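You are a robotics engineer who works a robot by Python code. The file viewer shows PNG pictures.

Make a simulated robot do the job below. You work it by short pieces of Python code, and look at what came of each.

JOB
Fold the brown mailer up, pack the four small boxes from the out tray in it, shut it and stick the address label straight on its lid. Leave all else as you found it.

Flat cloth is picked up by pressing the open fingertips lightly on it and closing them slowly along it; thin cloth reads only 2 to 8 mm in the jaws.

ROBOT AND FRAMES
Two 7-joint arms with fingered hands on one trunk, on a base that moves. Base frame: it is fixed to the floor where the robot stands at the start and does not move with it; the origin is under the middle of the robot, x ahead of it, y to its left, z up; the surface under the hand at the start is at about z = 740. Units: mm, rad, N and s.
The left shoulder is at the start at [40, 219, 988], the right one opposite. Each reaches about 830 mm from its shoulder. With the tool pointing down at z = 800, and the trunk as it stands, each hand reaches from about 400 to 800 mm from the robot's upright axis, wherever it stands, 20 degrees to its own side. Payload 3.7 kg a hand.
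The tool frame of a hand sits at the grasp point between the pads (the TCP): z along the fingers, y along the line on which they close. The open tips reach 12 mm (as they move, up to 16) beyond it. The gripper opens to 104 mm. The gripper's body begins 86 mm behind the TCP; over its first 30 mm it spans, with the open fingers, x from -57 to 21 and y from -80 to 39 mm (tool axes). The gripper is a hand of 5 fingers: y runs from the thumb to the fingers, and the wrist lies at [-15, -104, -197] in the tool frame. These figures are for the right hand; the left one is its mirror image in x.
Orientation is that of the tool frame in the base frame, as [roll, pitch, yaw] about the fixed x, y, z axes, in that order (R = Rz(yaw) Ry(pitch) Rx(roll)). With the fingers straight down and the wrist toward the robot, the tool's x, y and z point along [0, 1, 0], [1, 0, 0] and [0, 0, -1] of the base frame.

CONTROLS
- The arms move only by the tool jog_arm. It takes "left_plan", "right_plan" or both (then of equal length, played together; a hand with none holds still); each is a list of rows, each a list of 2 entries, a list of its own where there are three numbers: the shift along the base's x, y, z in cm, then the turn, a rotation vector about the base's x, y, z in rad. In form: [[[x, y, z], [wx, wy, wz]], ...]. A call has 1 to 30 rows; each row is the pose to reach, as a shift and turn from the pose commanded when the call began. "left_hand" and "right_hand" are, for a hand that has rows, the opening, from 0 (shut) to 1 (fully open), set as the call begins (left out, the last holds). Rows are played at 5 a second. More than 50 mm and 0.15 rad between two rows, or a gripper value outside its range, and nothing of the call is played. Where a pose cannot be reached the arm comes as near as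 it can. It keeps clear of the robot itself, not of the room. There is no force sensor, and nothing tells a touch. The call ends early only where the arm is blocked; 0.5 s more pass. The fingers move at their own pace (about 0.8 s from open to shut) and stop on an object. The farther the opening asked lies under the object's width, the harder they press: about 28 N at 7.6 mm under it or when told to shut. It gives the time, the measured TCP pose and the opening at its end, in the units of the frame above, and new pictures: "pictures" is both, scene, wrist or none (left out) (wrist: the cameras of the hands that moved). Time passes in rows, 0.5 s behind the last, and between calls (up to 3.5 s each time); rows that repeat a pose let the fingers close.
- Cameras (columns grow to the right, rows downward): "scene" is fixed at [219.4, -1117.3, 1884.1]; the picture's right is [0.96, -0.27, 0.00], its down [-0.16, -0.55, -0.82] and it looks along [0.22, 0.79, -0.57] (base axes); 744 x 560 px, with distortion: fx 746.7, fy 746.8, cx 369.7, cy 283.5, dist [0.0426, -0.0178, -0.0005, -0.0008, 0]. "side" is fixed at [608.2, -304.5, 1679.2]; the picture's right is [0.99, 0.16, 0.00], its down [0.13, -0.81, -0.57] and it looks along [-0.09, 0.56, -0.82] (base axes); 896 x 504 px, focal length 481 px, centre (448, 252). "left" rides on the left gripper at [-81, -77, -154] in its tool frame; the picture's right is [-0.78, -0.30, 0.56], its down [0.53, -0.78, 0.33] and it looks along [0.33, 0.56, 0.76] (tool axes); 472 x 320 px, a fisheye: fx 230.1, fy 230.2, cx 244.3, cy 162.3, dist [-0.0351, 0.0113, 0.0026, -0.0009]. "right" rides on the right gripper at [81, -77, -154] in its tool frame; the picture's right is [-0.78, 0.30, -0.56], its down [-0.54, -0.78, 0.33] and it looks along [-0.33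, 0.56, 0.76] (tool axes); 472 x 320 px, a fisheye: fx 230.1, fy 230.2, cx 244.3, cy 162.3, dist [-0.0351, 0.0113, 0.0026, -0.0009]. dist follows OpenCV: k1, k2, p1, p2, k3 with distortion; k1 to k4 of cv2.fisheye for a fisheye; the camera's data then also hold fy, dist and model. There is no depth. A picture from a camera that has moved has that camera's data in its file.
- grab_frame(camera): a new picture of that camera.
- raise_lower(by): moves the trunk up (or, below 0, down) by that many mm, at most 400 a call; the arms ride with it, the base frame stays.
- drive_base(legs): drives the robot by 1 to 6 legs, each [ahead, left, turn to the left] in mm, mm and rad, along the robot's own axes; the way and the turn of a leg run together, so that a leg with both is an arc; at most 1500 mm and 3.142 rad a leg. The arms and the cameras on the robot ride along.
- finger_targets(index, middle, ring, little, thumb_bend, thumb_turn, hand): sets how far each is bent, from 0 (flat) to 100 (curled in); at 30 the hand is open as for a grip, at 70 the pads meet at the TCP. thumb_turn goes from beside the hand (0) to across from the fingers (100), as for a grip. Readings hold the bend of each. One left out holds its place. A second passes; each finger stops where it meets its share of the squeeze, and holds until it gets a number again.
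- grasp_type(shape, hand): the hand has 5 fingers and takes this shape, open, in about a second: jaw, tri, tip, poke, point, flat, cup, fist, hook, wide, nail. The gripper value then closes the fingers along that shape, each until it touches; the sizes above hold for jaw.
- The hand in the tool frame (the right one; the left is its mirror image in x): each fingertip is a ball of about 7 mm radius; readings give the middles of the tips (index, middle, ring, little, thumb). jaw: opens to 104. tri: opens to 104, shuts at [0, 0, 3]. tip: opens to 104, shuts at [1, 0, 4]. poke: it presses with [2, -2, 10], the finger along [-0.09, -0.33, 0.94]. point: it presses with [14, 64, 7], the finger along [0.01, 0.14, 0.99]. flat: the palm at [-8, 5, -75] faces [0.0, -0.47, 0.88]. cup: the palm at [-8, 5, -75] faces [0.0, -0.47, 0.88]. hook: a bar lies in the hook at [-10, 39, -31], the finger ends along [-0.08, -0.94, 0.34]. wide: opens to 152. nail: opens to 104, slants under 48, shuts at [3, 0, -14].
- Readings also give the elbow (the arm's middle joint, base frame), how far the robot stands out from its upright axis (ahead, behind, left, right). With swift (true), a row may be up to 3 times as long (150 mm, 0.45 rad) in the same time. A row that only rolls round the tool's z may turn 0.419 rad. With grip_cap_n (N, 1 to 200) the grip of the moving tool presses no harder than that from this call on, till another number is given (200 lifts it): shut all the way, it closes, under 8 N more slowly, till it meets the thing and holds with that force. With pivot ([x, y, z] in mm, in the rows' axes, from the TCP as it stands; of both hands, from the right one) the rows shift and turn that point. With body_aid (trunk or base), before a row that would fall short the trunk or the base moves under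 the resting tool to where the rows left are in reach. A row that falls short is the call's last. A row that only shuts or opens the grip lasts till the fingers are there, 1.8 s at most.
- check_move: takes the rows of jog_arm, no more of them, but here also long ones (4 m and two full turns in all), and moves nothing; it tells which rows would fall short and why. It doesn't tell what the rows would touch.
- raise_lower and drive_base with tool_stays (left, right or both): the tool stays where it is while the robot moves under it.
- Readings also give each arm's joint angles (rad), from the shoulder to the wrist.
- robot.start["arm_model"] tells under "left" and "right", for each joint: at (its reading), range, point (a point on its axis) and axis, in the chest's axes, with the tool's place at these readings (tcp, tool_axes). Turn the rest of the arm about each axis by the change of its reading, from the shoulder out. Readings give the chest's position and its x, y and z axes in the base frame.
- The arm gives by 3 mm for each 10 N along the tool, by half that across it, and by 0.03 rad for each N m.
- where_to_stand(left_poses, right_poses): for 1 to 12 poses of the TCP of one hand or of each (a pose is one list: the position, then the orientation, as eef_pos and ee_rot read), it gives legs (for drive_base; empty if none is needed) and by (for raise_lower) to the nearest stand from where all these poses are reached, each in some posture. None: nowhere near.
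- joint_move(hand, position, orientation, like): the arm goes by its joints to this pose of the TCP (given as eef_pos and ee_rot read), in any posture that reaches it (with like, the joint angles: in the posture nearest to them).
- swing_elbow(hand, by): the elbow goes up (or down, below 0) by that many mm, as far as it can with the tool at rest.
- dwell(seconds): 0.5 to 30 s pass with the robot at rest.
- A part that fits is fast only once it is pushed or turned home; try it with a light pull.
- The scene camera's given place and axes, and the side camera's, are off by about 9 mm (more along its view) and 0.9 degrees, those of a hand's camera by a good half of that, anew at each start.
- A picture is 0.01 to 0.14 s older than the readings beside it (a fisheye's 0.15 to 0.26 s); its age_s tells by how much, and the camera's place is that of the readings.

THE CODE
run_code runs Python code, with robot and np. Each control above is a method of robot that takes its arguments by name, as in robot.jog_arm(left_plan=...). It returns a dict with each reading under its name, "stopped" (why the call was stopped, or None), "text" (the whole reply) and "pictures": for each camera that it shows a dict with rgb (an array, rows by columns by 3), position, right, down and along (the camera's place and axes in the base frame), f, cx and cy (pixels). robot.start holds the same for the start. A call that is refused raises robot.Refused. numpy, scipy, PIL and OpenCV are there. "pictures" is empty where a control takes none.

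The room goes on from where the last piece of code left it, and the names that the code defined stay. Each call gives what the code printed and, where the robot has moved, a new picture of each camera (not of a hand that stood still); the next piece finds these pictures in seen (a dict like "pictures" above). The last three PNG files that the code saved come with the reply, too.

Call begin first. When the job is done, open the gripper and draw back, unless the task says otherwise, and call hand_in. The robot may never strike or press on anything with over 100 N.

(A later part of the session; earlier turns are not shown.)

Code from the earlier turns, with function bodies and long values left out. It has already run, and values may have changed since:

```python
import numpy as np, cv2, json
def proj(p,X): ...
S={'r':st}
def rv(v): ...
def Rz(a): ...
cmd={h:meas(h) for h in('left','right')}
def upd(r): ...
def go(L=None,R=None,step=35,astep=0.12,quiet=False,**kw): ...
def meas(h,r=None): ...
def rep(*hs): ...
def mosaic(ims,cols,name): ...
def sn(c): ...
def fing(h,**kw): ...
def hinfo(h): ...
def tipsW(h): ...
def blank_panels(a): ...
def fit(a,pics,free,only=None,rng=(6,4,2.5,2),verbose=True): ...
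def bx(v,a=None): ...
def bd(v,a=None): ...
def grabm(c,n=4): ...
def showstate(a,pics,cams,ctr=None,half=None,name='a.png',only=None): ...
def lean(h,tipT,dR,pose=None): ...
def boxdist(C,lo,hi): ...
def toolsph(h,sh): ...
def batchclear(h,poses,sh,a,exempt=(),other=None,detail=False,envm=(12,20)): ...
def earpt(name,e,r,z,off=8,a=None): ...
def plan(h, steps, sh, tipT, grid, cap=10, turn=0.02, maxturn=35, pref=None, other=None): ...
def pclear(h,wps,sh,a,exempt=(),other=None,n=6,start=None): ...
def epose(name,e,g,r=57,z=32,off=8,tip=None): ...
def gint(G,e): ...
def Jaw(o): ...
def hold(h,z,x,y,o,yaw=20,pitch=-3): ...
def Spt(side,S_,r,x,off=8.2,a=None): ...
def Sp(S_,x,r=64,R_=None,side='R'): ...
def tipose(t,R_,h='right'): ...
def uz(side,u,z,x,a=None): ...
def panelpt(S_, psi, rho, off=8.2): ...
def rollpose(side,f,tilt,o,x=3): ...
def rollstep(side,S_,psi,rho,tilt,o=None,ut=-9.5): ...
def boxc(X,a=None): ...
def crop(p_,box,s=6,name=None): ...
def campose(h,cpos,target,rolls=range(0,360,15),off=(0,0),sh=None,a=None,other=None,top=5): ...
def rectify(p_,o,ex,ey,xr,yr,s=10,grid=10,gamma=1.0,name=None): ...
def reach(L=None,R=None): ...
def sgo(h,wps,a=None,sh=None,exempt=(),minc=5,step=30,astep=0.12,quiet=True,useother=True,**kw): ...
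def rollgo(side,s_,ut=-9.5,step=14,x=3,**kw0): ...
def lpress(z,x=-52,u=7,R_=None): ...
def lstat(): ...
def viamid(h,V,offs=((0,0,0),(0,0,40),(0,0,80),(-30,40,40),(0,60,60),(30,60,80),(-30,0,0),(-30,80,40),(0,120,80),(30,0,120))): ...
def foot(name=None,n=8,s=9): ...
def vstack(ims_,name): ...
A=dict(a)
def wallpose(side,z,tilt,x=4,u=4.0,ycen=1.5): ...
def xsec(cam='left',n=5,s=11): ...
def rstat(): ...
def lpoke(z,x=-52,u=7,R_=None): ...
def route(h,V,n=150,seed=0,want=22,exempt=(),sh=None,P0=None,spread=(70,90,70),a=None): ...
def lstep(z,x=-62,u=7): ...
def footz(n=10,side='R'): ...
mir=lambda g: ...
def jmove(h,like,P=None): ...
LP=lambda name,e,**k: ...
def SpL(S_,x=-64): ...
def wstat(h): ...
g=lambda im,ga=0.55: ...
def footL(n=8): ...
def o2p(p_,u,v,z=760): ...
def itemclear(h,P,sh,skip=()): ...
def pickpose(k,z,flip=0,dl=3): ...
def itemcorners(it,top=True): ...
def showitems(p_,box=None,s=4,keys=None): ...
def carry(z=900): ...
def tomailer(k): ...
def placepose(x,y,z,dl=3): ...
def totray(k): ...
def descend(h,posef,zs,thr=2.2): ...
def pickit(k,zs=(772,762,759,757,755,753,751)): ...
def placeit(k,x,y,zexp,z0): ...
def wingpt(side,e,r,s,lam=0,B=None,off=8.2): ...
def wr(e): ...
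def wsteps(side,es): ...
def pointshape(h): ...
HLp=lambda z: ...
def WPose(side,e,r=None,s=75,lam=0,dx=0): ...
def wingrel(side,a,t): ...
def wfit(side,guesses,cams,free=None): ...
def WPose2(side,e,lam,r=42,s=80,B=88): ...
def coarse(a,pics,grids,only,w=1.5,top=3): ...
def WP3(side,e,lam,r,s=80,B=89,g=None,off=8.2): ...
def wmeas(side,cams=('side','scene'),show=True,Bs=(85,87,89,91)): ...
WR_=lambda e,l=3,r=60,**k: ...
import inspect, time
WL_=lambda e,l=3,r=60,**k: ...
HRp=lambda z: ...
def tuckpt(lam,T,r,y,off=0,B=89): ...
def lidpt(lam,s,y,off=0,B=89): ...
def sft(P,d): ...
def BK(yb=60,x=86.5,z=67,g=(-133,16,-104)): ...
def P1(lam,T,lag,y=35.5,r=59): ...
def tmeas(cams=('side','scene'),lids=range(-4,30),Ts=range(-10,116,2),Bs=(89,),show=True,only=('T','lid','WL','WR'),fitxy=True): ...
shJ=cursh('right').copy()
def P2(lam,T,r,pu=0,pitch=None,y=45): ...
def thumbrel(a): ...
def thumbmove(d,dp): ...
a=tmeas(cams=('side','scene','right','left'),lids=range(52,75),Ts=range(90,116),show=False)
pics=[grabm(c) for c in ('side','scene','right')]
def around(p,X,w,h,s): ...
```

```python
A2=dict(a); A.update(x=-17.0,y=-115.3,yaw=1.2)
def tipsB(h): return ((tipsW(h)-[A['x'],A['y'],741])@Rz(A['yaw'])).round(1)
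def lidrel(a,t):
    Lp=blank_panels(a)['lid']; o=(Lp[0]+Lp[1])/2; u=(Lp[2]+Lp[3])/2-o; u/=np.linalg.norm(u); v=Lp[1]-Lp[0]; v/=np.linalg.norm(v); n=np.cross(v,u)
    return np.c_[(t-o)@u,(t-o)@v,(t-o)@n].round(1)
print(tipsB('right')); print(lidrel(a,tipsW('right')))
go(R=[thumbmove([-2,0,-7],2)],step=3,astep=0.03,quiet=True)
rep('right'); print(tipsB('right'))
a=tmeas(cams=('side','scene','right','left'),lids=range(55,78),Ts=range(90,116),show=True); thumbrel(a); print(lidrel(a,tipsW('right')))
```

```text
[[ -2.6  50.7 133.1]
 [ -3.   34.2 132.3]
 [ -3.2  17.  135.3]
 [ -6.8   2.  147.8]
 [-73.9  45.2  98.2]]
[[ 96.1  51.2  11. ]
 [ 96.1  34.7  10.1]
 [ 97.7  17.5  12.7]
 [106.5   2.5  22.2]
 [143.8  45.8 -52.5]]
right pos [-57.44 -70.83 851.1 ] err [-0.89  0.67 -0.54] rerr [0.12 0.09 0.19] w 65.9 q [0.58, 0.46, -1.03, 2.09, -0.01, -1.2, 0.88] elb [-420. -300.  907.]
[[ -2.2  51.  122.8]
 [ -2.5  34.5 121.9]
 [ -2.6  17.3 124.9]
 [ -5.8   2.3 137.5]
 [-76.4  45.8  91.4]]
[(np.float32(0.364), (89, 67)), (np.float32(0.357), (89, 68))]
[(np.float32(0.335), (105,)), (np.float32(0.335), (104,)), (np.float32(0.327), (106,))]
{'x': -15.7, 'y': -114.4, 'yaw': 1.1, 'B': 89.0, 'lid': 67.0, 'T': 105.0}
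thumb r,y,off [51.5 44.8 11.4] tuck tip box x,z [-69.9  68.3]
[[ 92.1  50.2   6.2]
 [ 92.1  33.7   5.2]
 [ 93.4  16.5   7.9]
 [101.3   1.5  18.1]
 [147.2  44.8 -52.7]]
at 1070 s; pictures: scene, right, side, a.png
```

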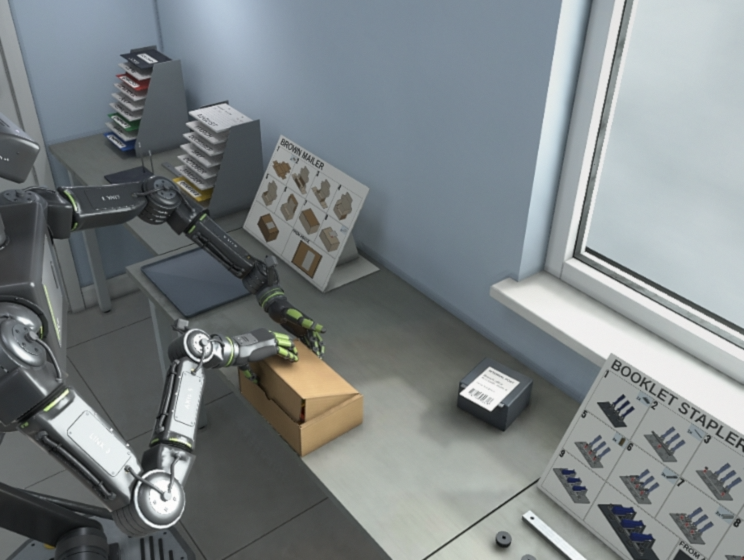

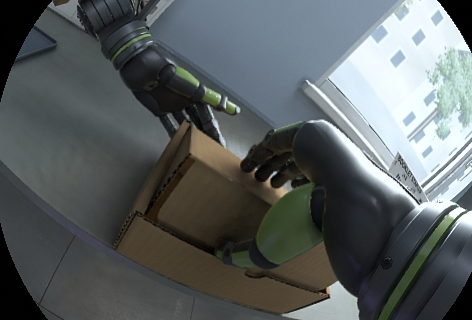

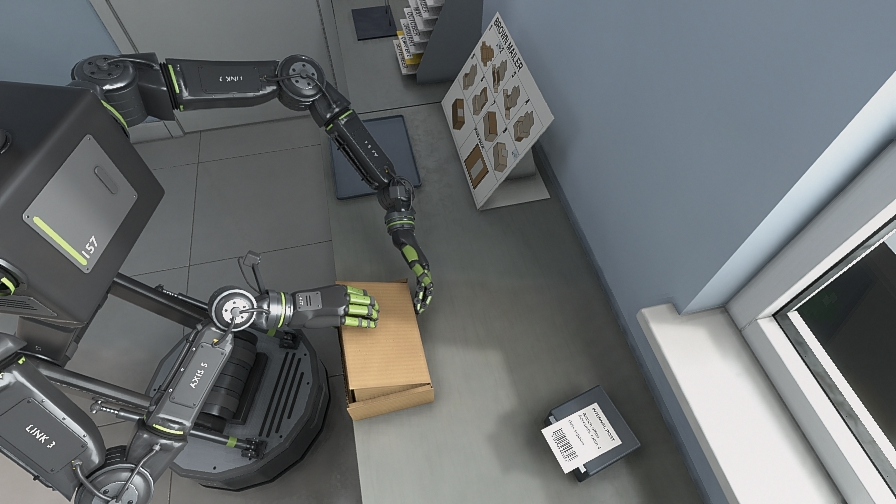

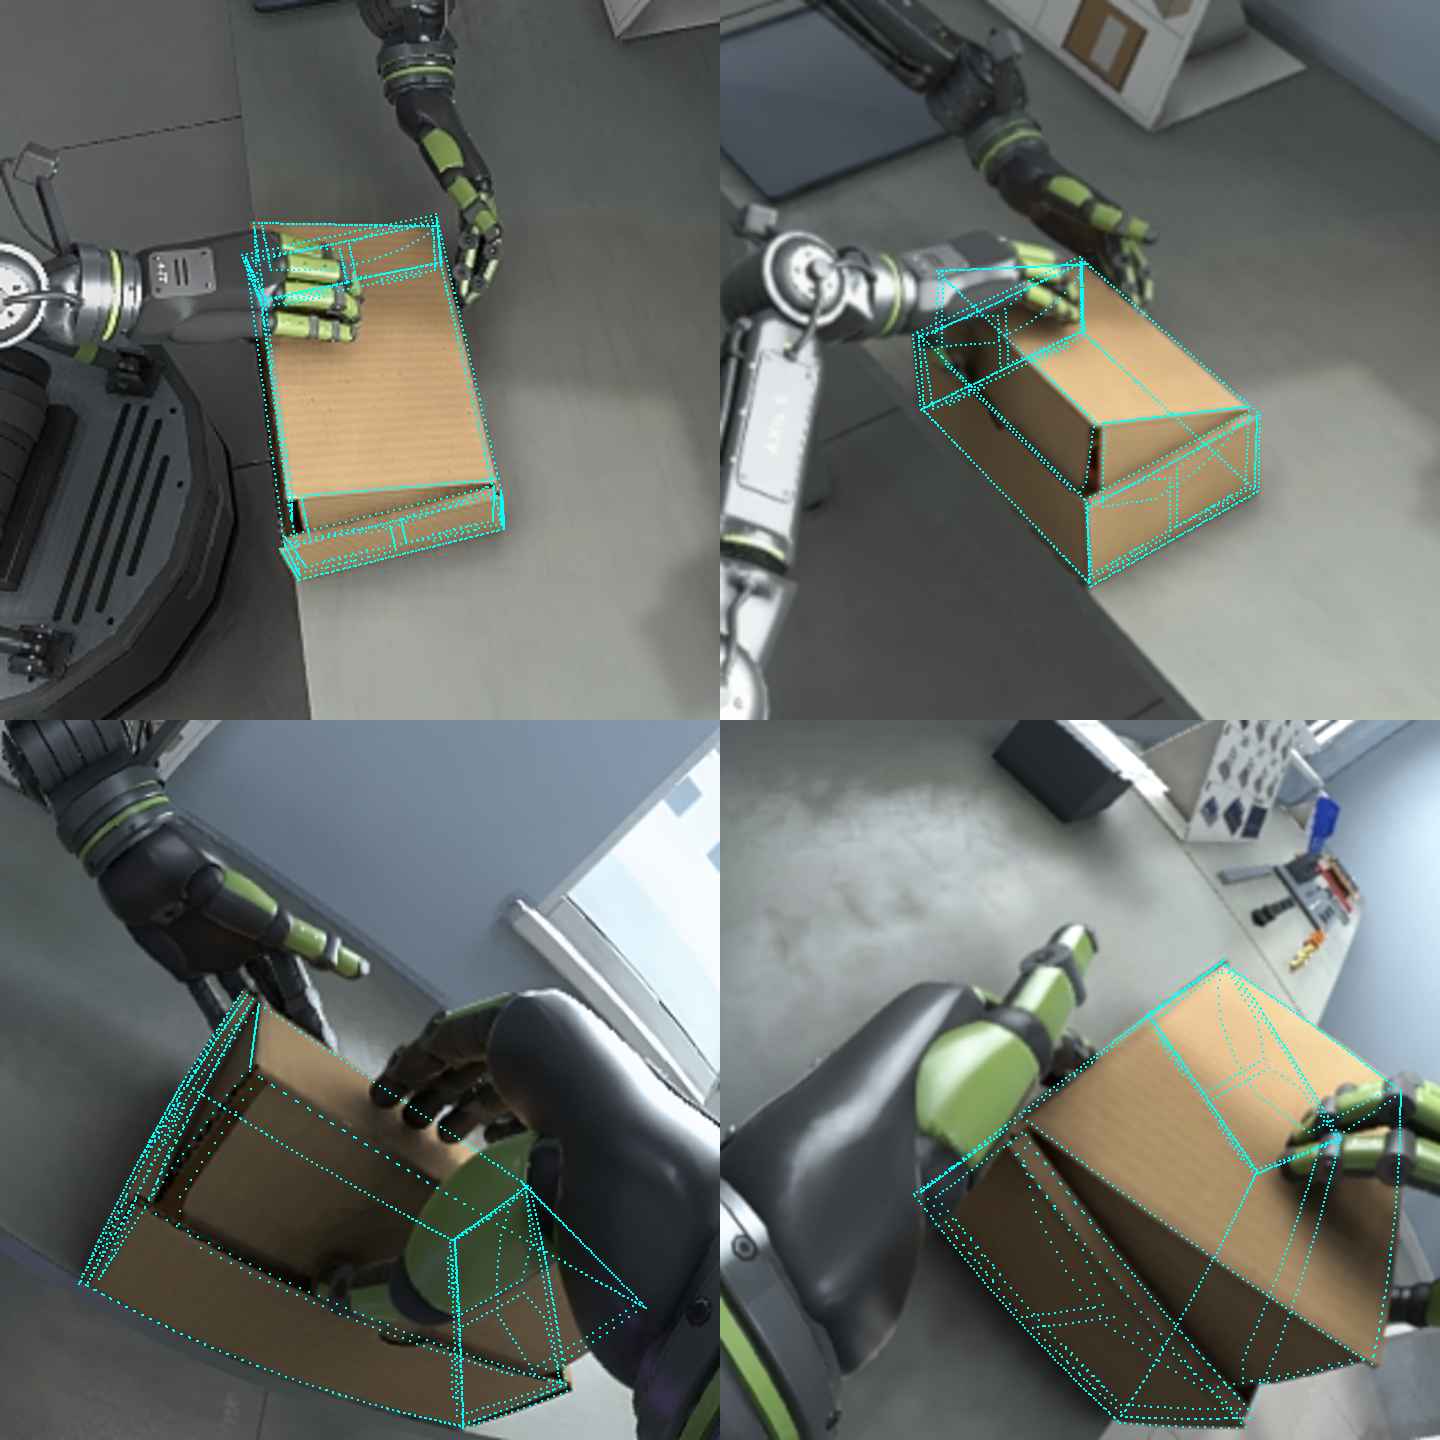

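```python
fing('right',thumb_bend=36); hinfo('right'); print(tipsB('right'))
def fmeas(cams=('side','scene','right','left'),lids=range(55,95),Fs=range(66,96),Bs=(83,85,87,89,91),show=True,Ts=range(76,112)):
    pics=[grabm(c) for c in cams]; a=fit(dict(A,lid=80,T=95),pics,['x','y','yaw'],only=['base','SR','SL','PR','PL'],verbose=False)
    a=coarse(a,pics,{'B':list(Bs),'lid':list(lids)},['lid','B'],top=3)
    a=coarse(a,pics,{'F':list(Fs)},['F'],top=3)
    a=coarse(a,pics,{'T':list(Ts)},['T'],top=2)
    print({k:round(float(a[k]),1) for k in('x','y','yaw','F','B','lid','T')})
    if show: showstate(a,pics,cams)
    return a
a=fmeas()
```

```text
right fingers w 76.2 bend [45.0, 45.0, 45.0, 45.0, 35.0, 99.0] tips [[5.7, 39.3, 3.2], [-10.8, 38.6, 3.8], [-28.0, 39.7, 1.0], [-43.0, 41.8, -11.8], [-2.3, -50.1, 2.9]]
[[ -1.5  49.8 123.2]
 [ -1.9  33.3 122.3]
 [ -2.   16.1 125.3]
 [ -5.1   1.  137.9]
 [-83.7  41.7  87.9]]
[(np.float32(0.428), (89, 67)), (np.float32(0.423), (89, 68)), (np.float32(0.415), (89, 69))]
[(np.float32(0.397), (90,)), (np.float32(0.385), (93,)), (np.float32(0.384), (91,))]
[(np.float32(0.323), (105,)), (np.float32(0.317), (106,))]
{'x': -17.9, 'y': -114.7, 'yaw': 1.6, 'F': 90.0, 'B': 89.0, 'lid': 67.0, 'T': 105.0}
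at 1071 s; pictures: scene, right, side, a.png
```

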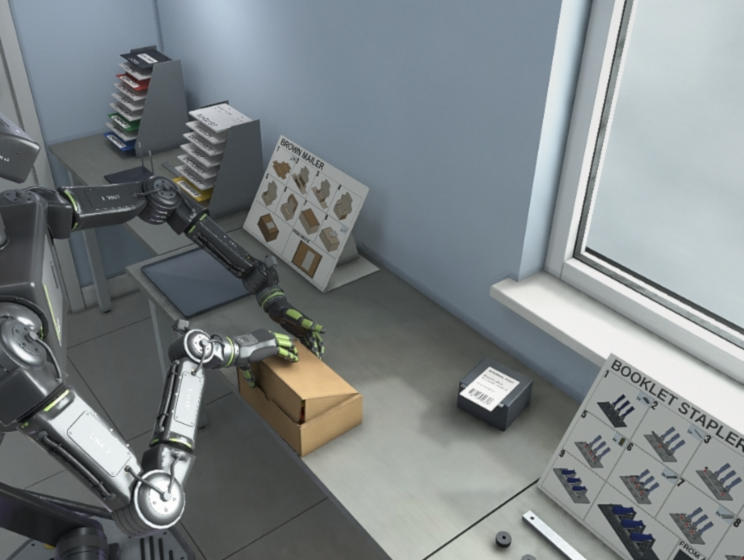

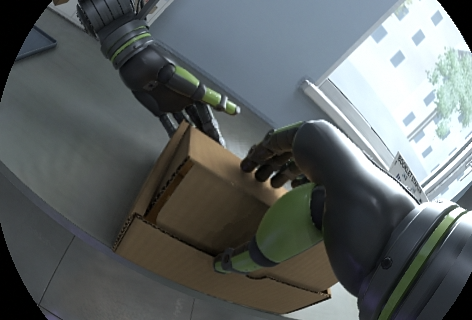

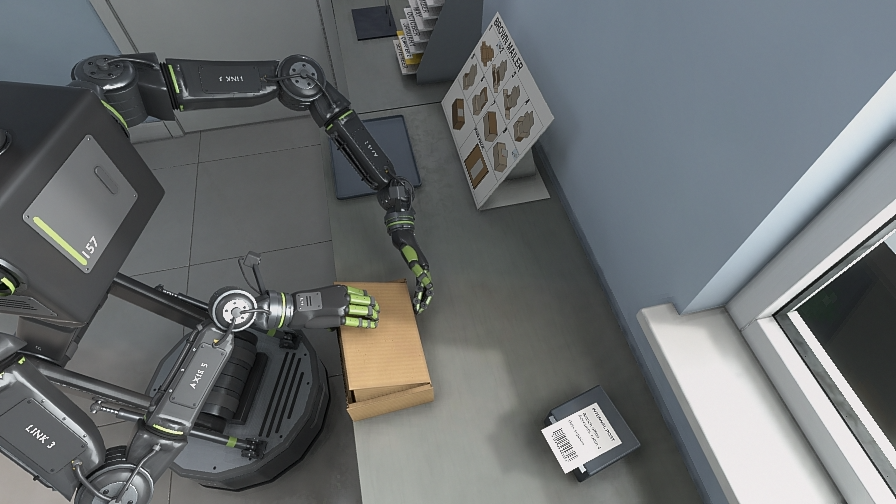

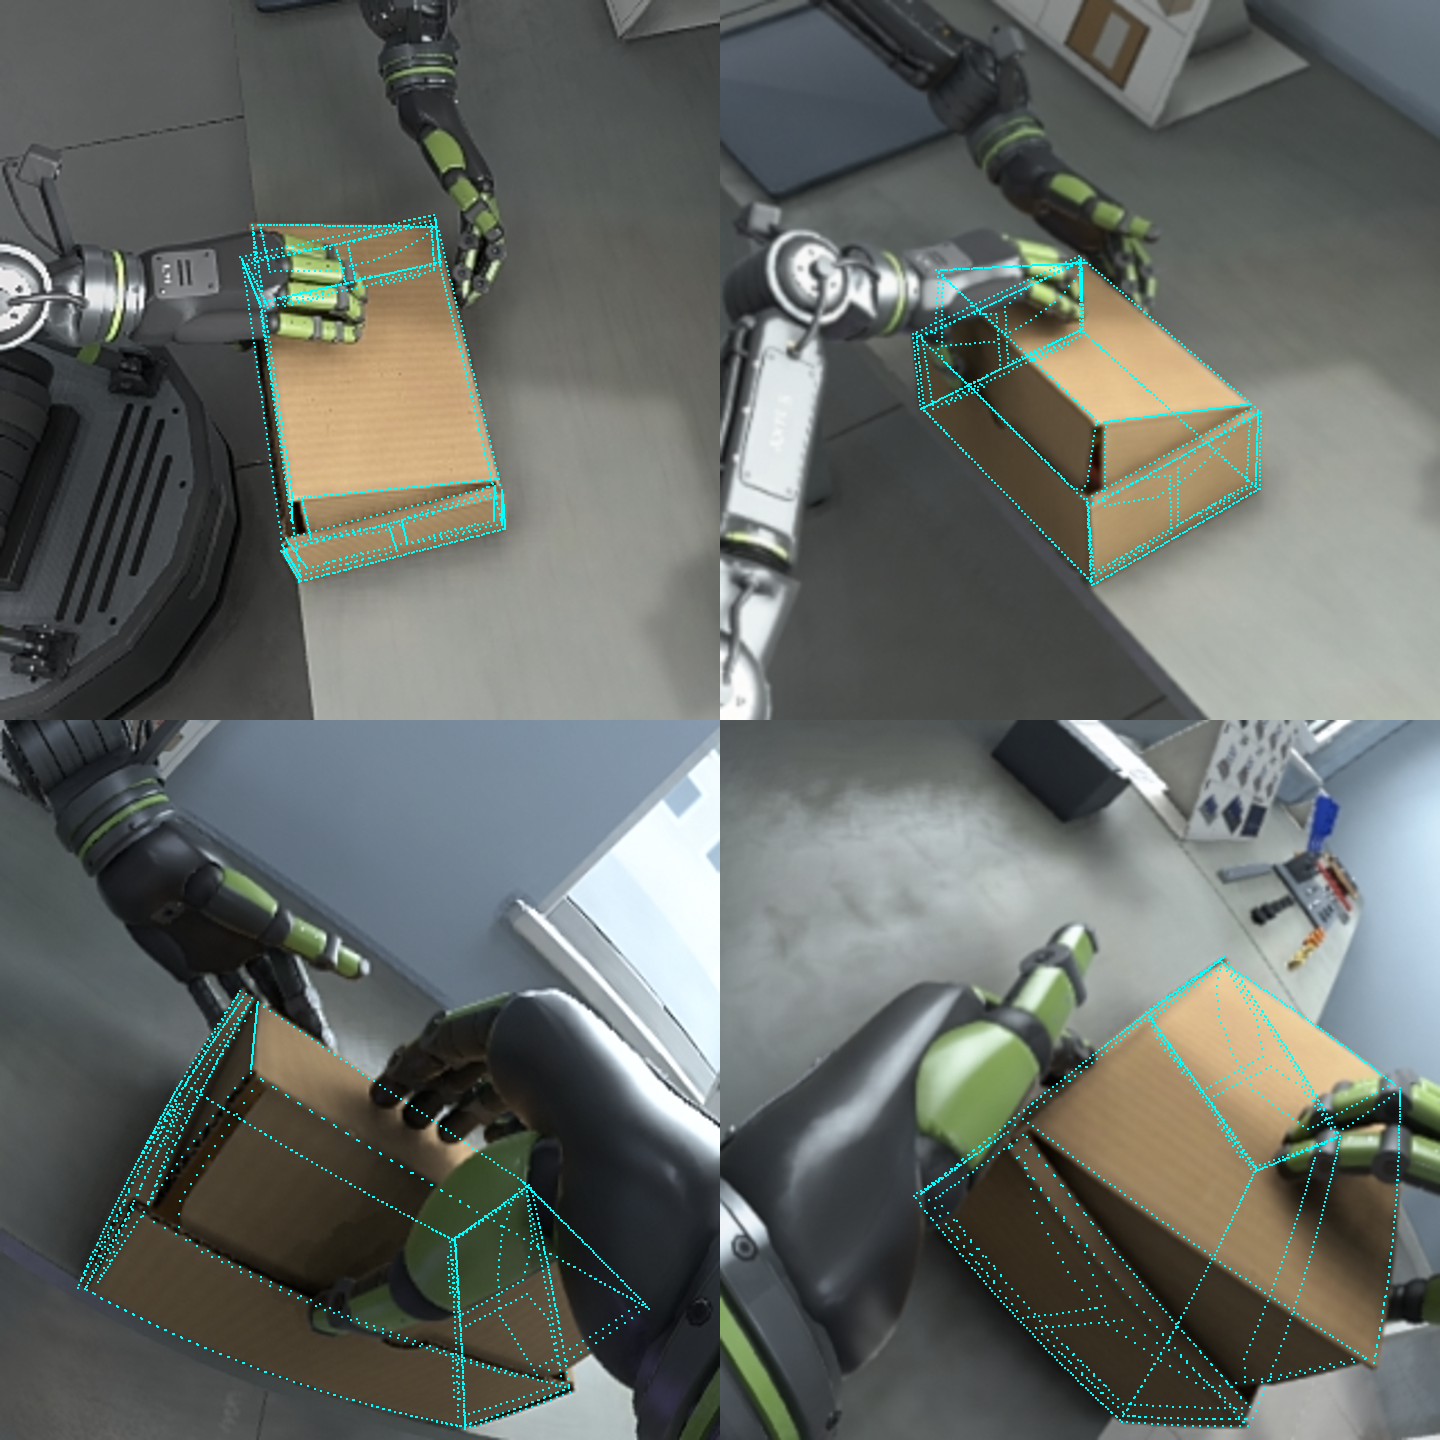

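```python
fing('right',thumb_bend=24); hinfo('right'); print(tipsB('right'))
a=fmeas(show=False)
A.update(x=-17.3,y=-115.0,yaw=1.3)
fT=np.array(S['r']['right_fingertips'][1])
hingeW=lidpt(0,0,0)
def closeby(d):
    # fingertips ride with the lid round its hinge; the hand keeps its lean
    t=cmd['right'][0]+cmd['right'][1]@fT; dR=rv(np.radians(-d)*bd([0,1,0])); t2=hingeW+dR@(t-hingeW)
    roll=dR@(t-hingeW); u=(t2-hingeW)*[1,0,1]; u/=np.linalg.norm(u)
    return (cmd['right'][0]+t2-t-u*7*np.radians(d),cmd['right'][1])
for k in range(3):
    go(R=[closeby(4.5)],step=3,quiet=True); rep('right'); print(tipsB('right')[[1,4]].tolist())
a=fmeas()
```

```text
right fingers w 89.1 bend [45.0, 45.0, 45.0, 45.0, 36.0, 100.0] tips [[5.7, 39.3, 3.2], [-10.8, 38.6, 3.8], [-28.0, 39.7, 1.0], [-43.0, 41.8, -11.8], [-3.0, -64.5, -1.1]]
[[ -1.5  49.9 123.3]
 [ -1.9  33.4 122.4]
 [ -1.9  16.2 125.4]
 [ -5.1   1.1 138. ]
 [-98.4  41.1  86. ]]
[(np.float32(0.424), (89, 67)), (np.float32(0.42), (89, 68)), (np.float32(0.41), (91, 65))]
[(np.float32(0.389), (90,)), (np.float32(0.382), (94,)), (np.float32(0.382), (91,))]
[(np.float32(0.323), (105,)), (np.float32(0.32), (106,))]
{'x': -18.5, 'y': -114.8, 'yaw': 1.8, 'F': 90.0, 'B': 89.0, 'lid': 67.0, 'T': 105.0}
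right pos [-59.61 -71.14 847.7 ] err [-0.45  0.44  2.65] rerr [ 0.01 -0.37  0.07] w 90.2 q [0.56, 0.47, -1.04, 2.09, -0.03, -1.18, 0.88] elb [-426. -298.  909.]
[[-2.3, 33.4, 119.8], [-100.7, 41.9, 81.6]]
right pos [-61.65 -70.85 838.2 ] err [-0.42  0.79 -0.12] rerr [ 0.12 -0.19  0.19] w 90.2 q [0.55, 0.47, -1.04, 2.09, -0.05, -1.16, 0.89] elb [-430. -299.  905.]
[[-4.3, 33.8, 110.2], [-102.8, 42.2, 72.3]]
right pos [-63.55 -70.73 833.8 ] err [-0.79  0.96  2.31] rerr [ 0.06 -0.2   0.13] w 89.4 q [0.53, 0.48, -1.04, 2.08, -0.06, -1.15, 0.9] elb [-434. -296.  898.]
[[-6.8, 35.2, 105.8], [-104.7, 42.4, 67.9]]
[(np.float32(0.419), (89, 79)), (np.float32(0.408), (89, 80)), (np.float32(0.407), (89, 78))]
[(np.float32(0.371), (89,)), (np.float32(0.363), (93,)), (np.float32(0.362), (90,))]
[(np.float32(0.285), (111,)), (np.float32(0.281), (110,))]
{'x': -18.4, 'y': -114.0, 'yaw': 2.0, 'F': 89.0, 'B': 89.0, 'lid': 79.0, 'T': 111.0}
at 1075 s; pictures: scene, right, side, a.png
```

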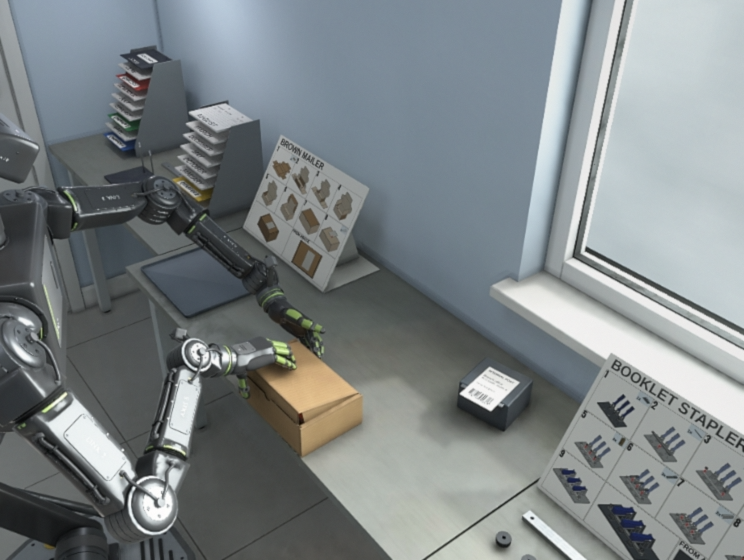

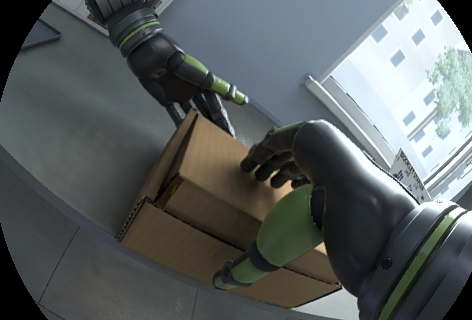

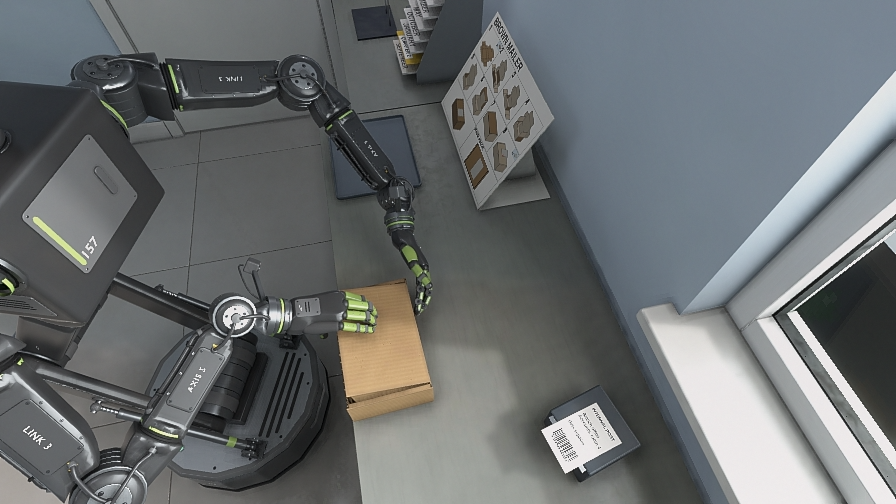

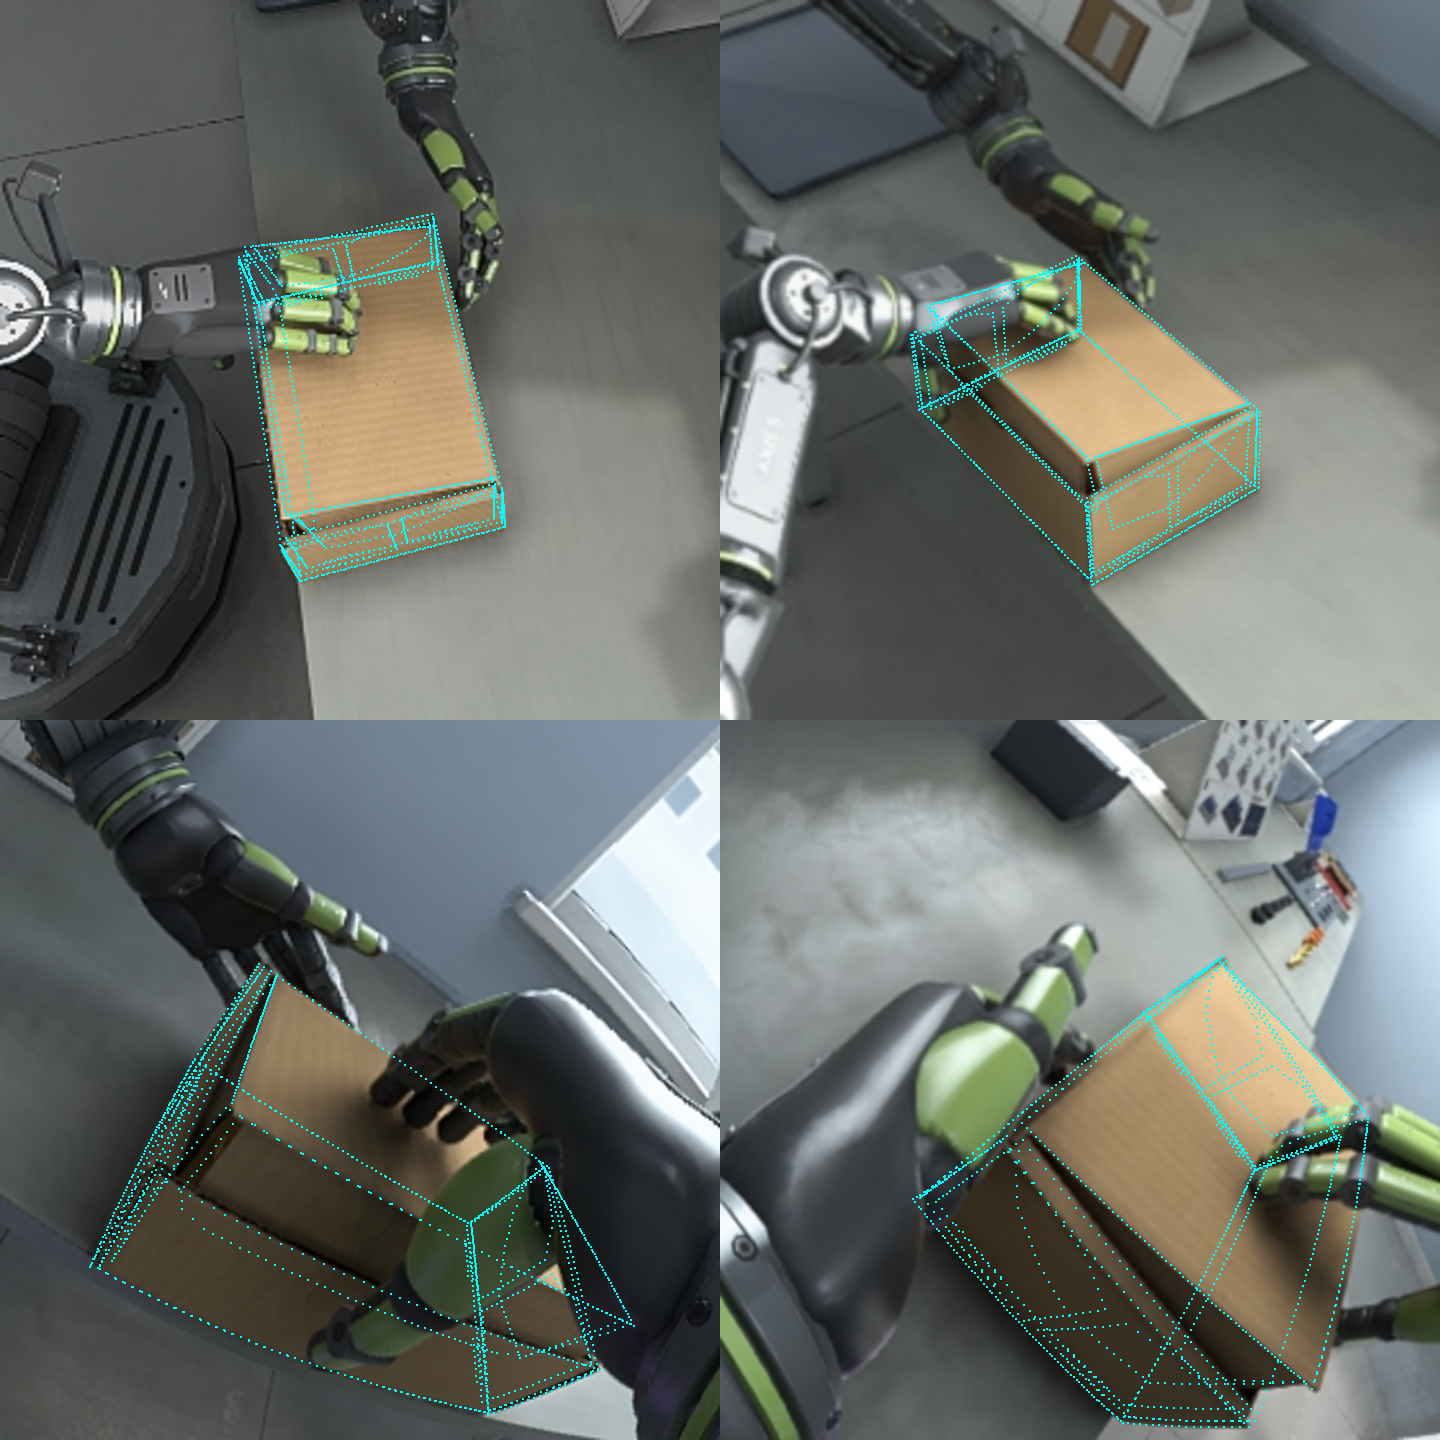

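```python
for k in range(4):
    go(R=[closeby(2.8)],step=3,quiet=True); rep('right'); print(tipsB('right')[[0,1,4]].tolist())
    if (meas('right')[0]-cmd['right'][0])[2]>6: break
a=fmeas(lids=range(80,100),Ts=(90,))
```

```text
right pos [-63.65 -71.77 828.8 ] err [-0.21 -0.06  1.59] rerr [-0.05 -0.31  0.07] w 90.0 q [0.52, 0.48, -1.04, 2.07, -0.08, -1.14, 0.9] elb [-435. -298.  901.]
[[-7.0, 50.4, 100.1], [-6.0, 33.1, 99.9], [-104.8, 41.4, 62.8]]
right pos [-63.58 -70.28 823.9 ] err [0.31 1.44 0.99] rerr [-0.05 -0.2   0.13] w 89.8 q [0.51, 0.48, -1.05, 2.06, -0.09, -1.12, 0.9] elb [-440. -296.  898.]
[[-6.8, 51.9, 95.2], [-5.9, 34.6, 95.0], [-104.8, 42.8, 58.0]]
right pos [-64.8  -71.41 820.2 ] err [-0.66  0.33  1.58] rerr [ 0.01 -0.25  0.19] w 89.9 q [0.51, 0.48, -1.05, 2.06, -0.09, -1.11, 0.91] elb [-441. -294.  896.]
[[-8.1, 50.9, 91.5], [-7.9, 32.6, 92.7], [-106.0, 41.7, 54.2]]
right pos [-64.57 -70.31 816.1 ] err [-0.39  1.43  1.77] rerr [-0.05 -0.2   0.19] w 89.6 q [0.51, 0.48, -1.07, 2.05, -0.1, -1.1, 0.93] elb [-441. -296.  901.]
[[-7.8, 52.0, 87.4], [-7.4, 35.8, 88.7], [-105.7, 42.7, 50.2]]
[(np.float32(0.415), (89, 91)), (np.float32(0.412), (91, 89)), (np.float32(0.407), (89, 92))]
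[(np.float32(0.363), (91,)), (np.float32(0.357), (92,)), (np.float32(0.342), (93,))]
[(np.float32(0.235), (90,))]
{'x': -18.6, 'y': -114.1, 'yaw': 1.9, 'F': 91.0, 'B': 89.0, 'lid': 91.0, 'T': 90.0}
at 1078 s; pictures: scene, right, side, a.png
```

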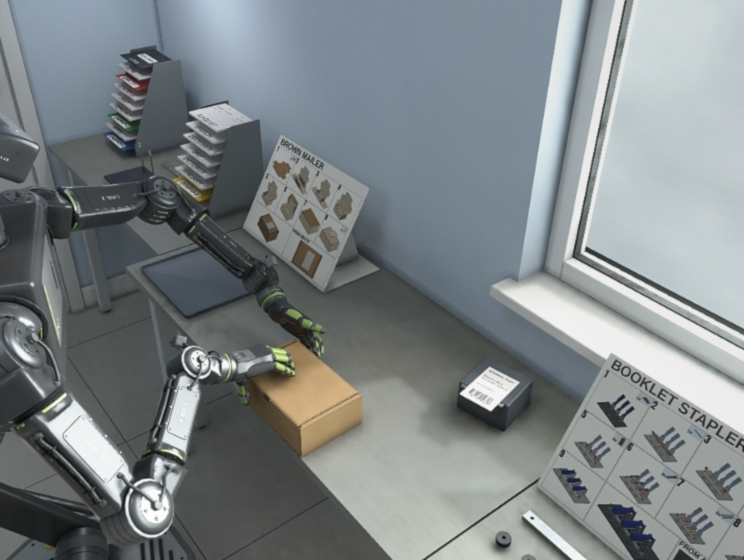

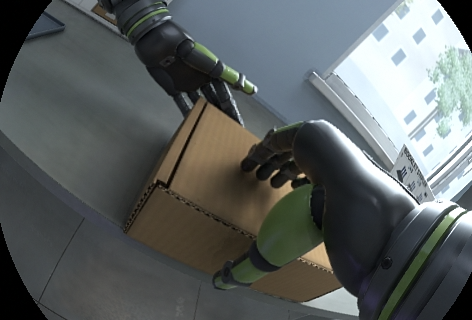

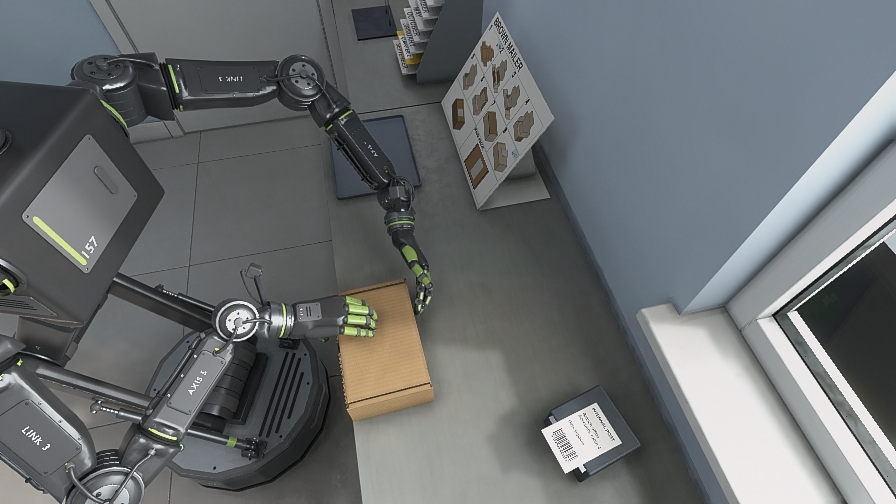

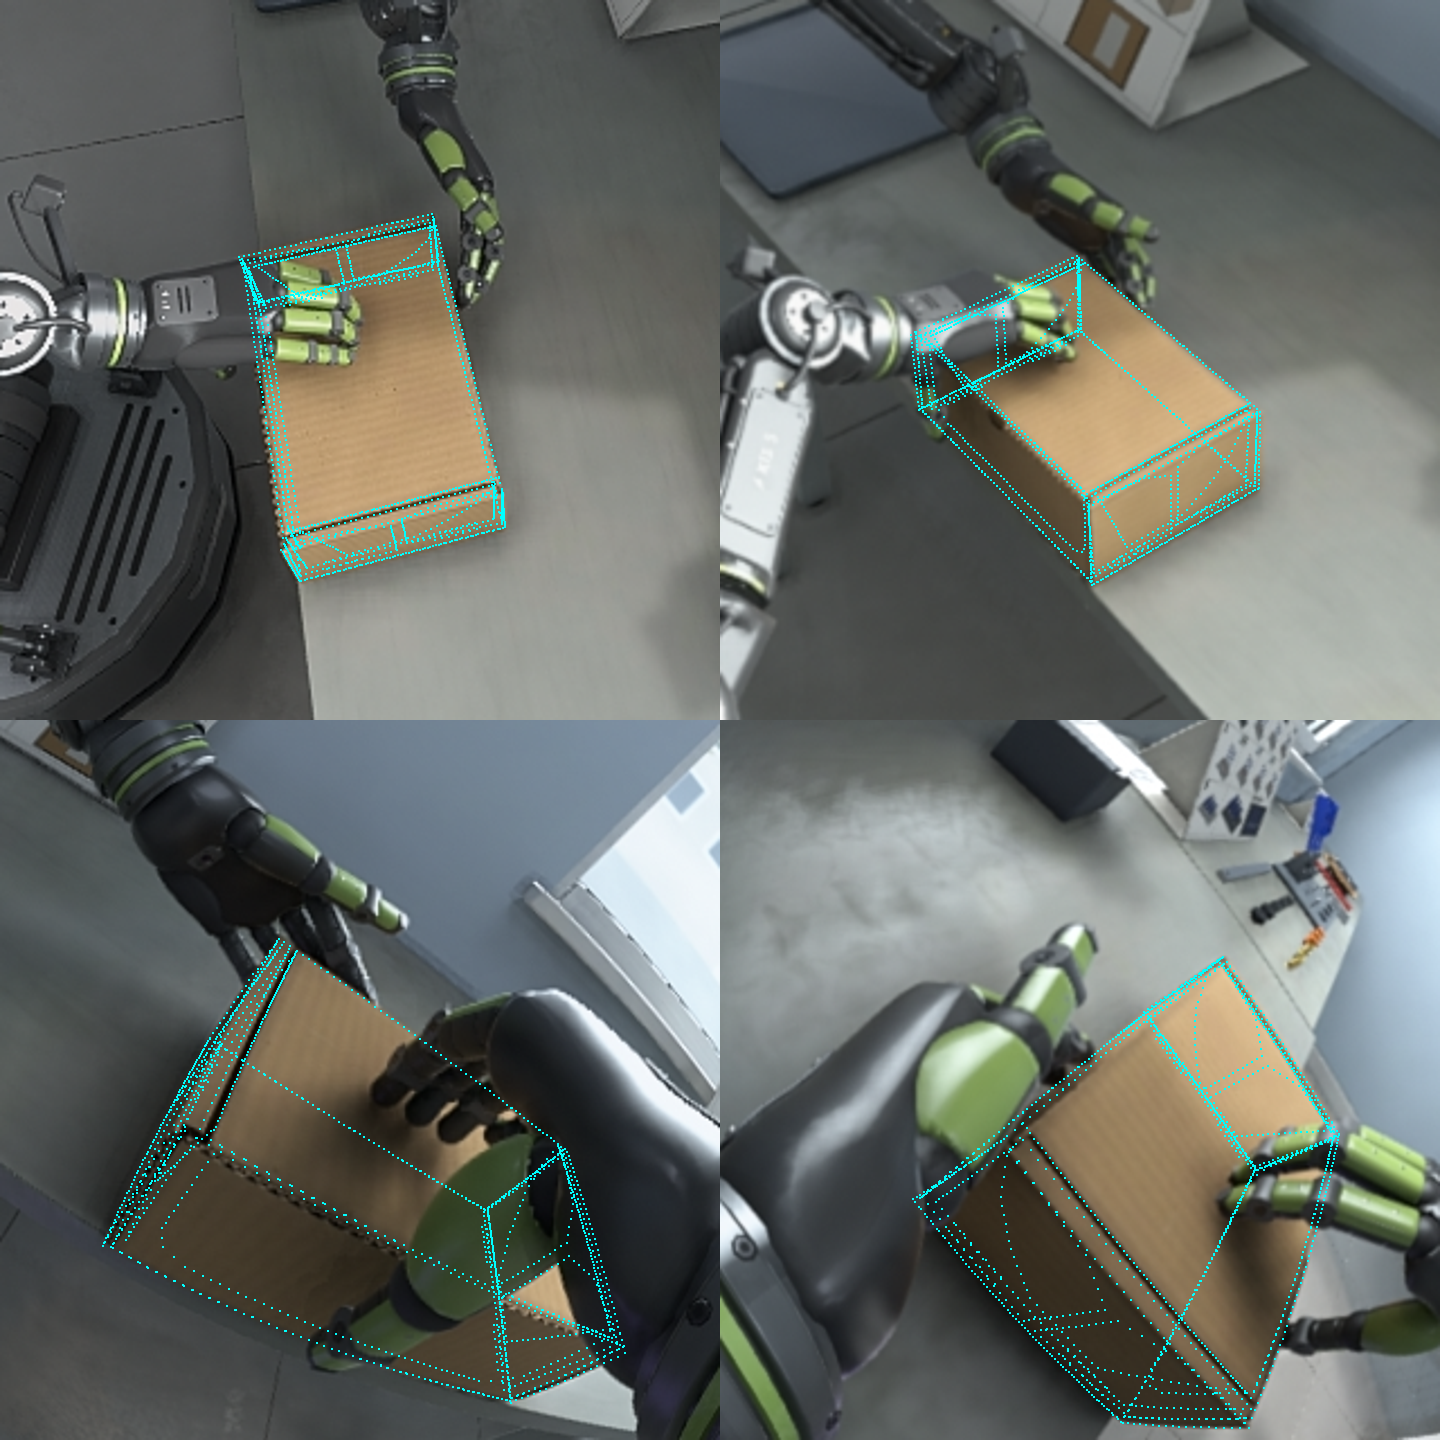

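```python
go(R=[sft(cmd['right'],[0,0,-2.5])],step=2,quiet=True); rep('right'); print(tipsB('right')[[0,1,4]].tolist())
upd(robot.dwell(seconds=1))
go(R=[sft(cmd['right'],[0,0,10])],step=2,quiet=True)
go(R=[sft(cmd['right'],[0,0,30])],step=8,quiet=True)
go(L=[sft(cmd['left'],[15,5,0])],step=6,quiet=True)
upd(robot.dwell(seconds=3))
a=fmeas(lids=np.arange(80,100,0.5),Ts=(90,),Bs=(88,89,90))
```

```text
right pos [-63.23 -70.75 813.4 ] err [0.94 1.   1.57] rerr [-0.05 -0.26  0.07] w 89.6 q [0.51, 0.48, -1.07, 2.04, -0.11, -1.1, 0.93] elb [-442. -296.  900.]
[[-6.5, 51.4, 84.7], [-7.2, 33.5, 85.5], [-104.4, 42.4, 47.4]]
[(np.float32(0.436), (90, np.float64(90.5))), (np.float32(0.435), (90, np.float64(91.0))), (np.float32(0.431), (90, np.float64(91.5)))]
[(np.float32(0.41), (91,)), (np.float32(0.408), (90,)), (np.float32(0.391), (92,))]
[(np.float32(0.3), (90,))]
{'x': -17.9, 'y': -113.4, 'yaw': 1.8, 'F': 91.0, 'B': 90.0, 'lid': 90.5, 'T': 90.0}
at 1086 s; pictures: scene, right, left, side, a.png
```

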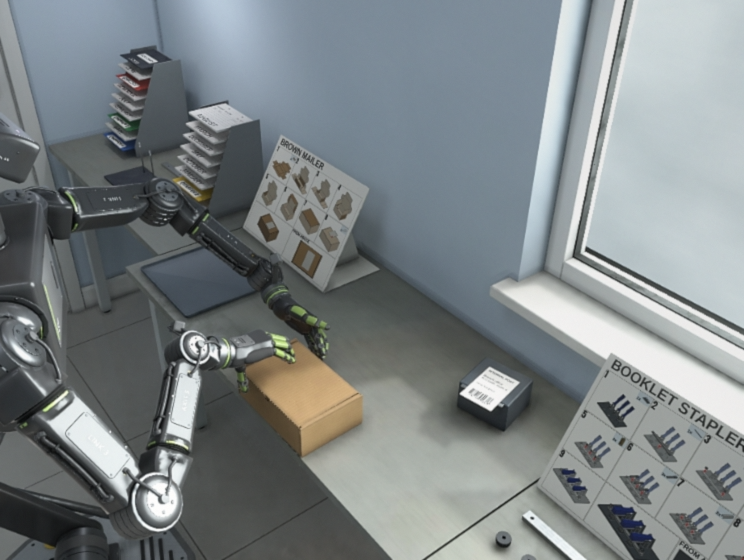

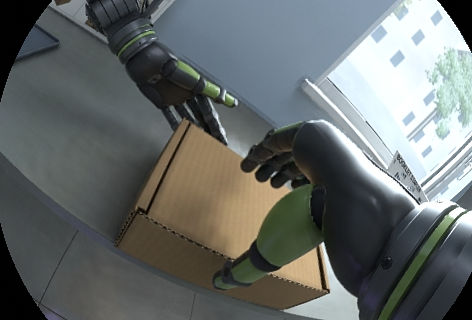

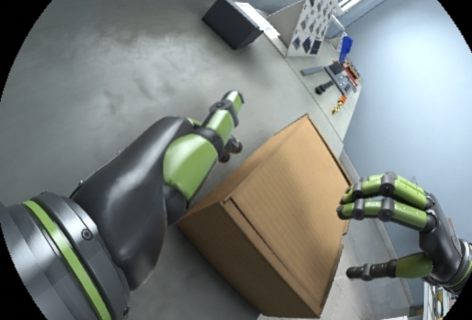

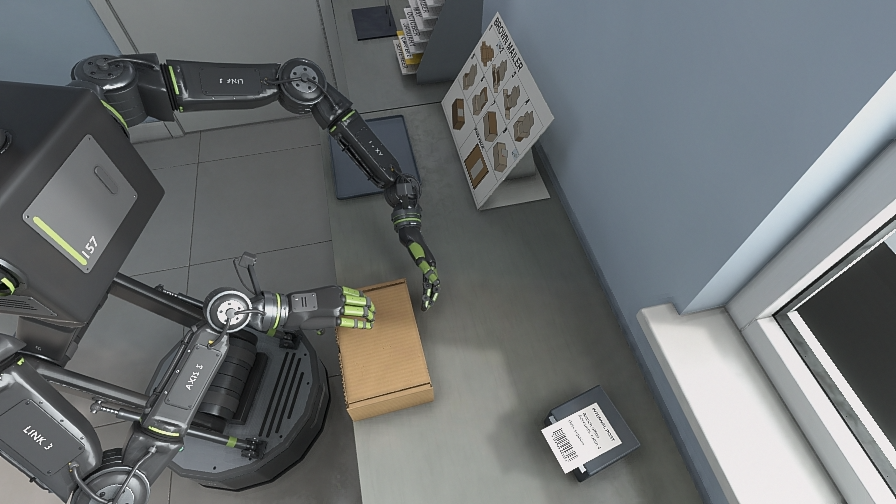

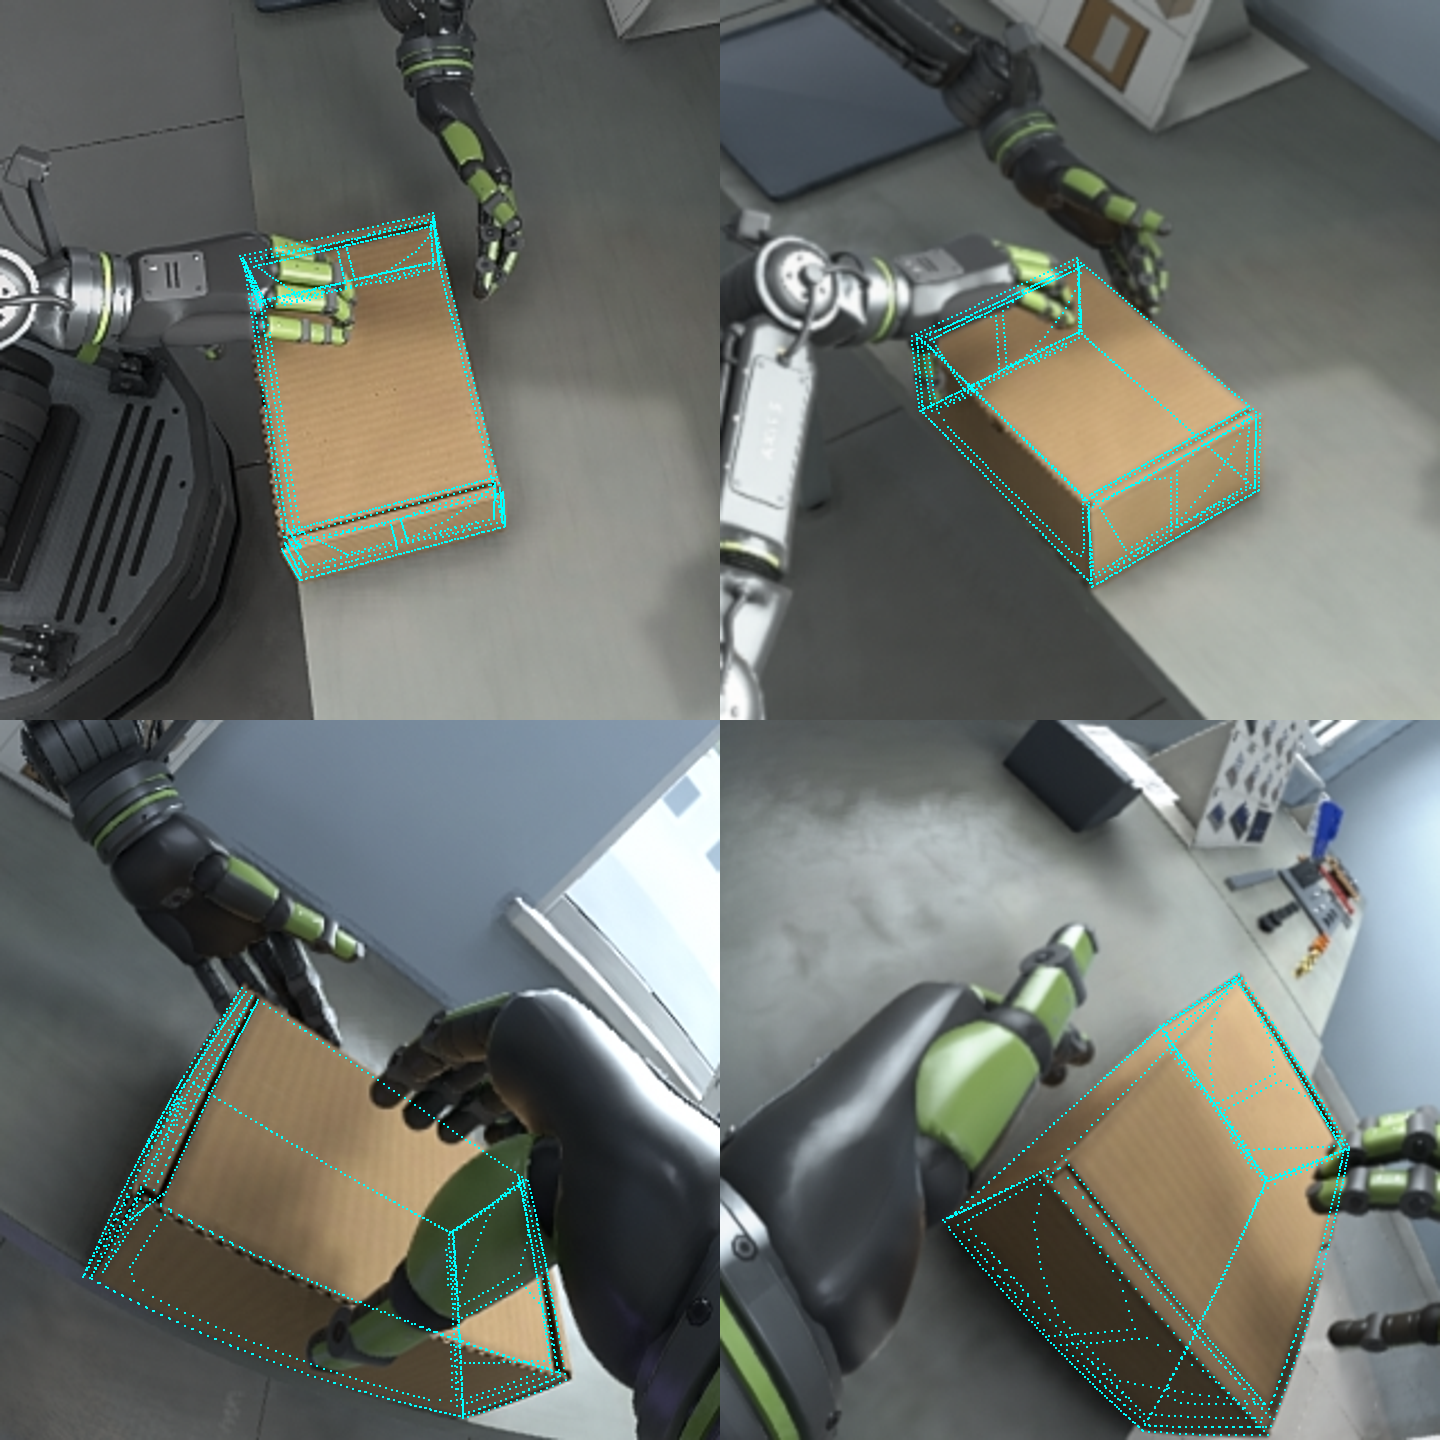

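```python
A.update(x=-18.0,y=-114.5,yaw=1.6,F=90.5,B=90,lid=90.5,T=90,WL=90,WR=90)
p,R_=cmd['left']
sgo('left',[(p+[10,40,20],R_),(p+[0,150,70],R_)],minc=8)
thT=np.array(S['r']['right_fingertips'][4]); Rp=cmd['right'][1]
def PU(x,z,y=0): return (bx([x,y,z])-Rp@thT,Rp)
sgo('right',[PU(-100,85),PU(-95,56)],minc=3)
print(tipsB('right'))
print(reach(R=[PU(-86+88,56)]))
```

```text
left moved; least clearance 20 wp0 B-mid3; err 1.8
right moved; least clearance 6 wp1 lid-mid3; err 2.0
[[  4.1   8.5  91. ]
 [  3.1  -8.8  90.9]
 [  2.2 -25.7  93.7]
 [ -1.  -40.7 106.2]
 [-94.1   0.   54.3]]
True
at 1089 s; pictures: scene, right, left, side
```

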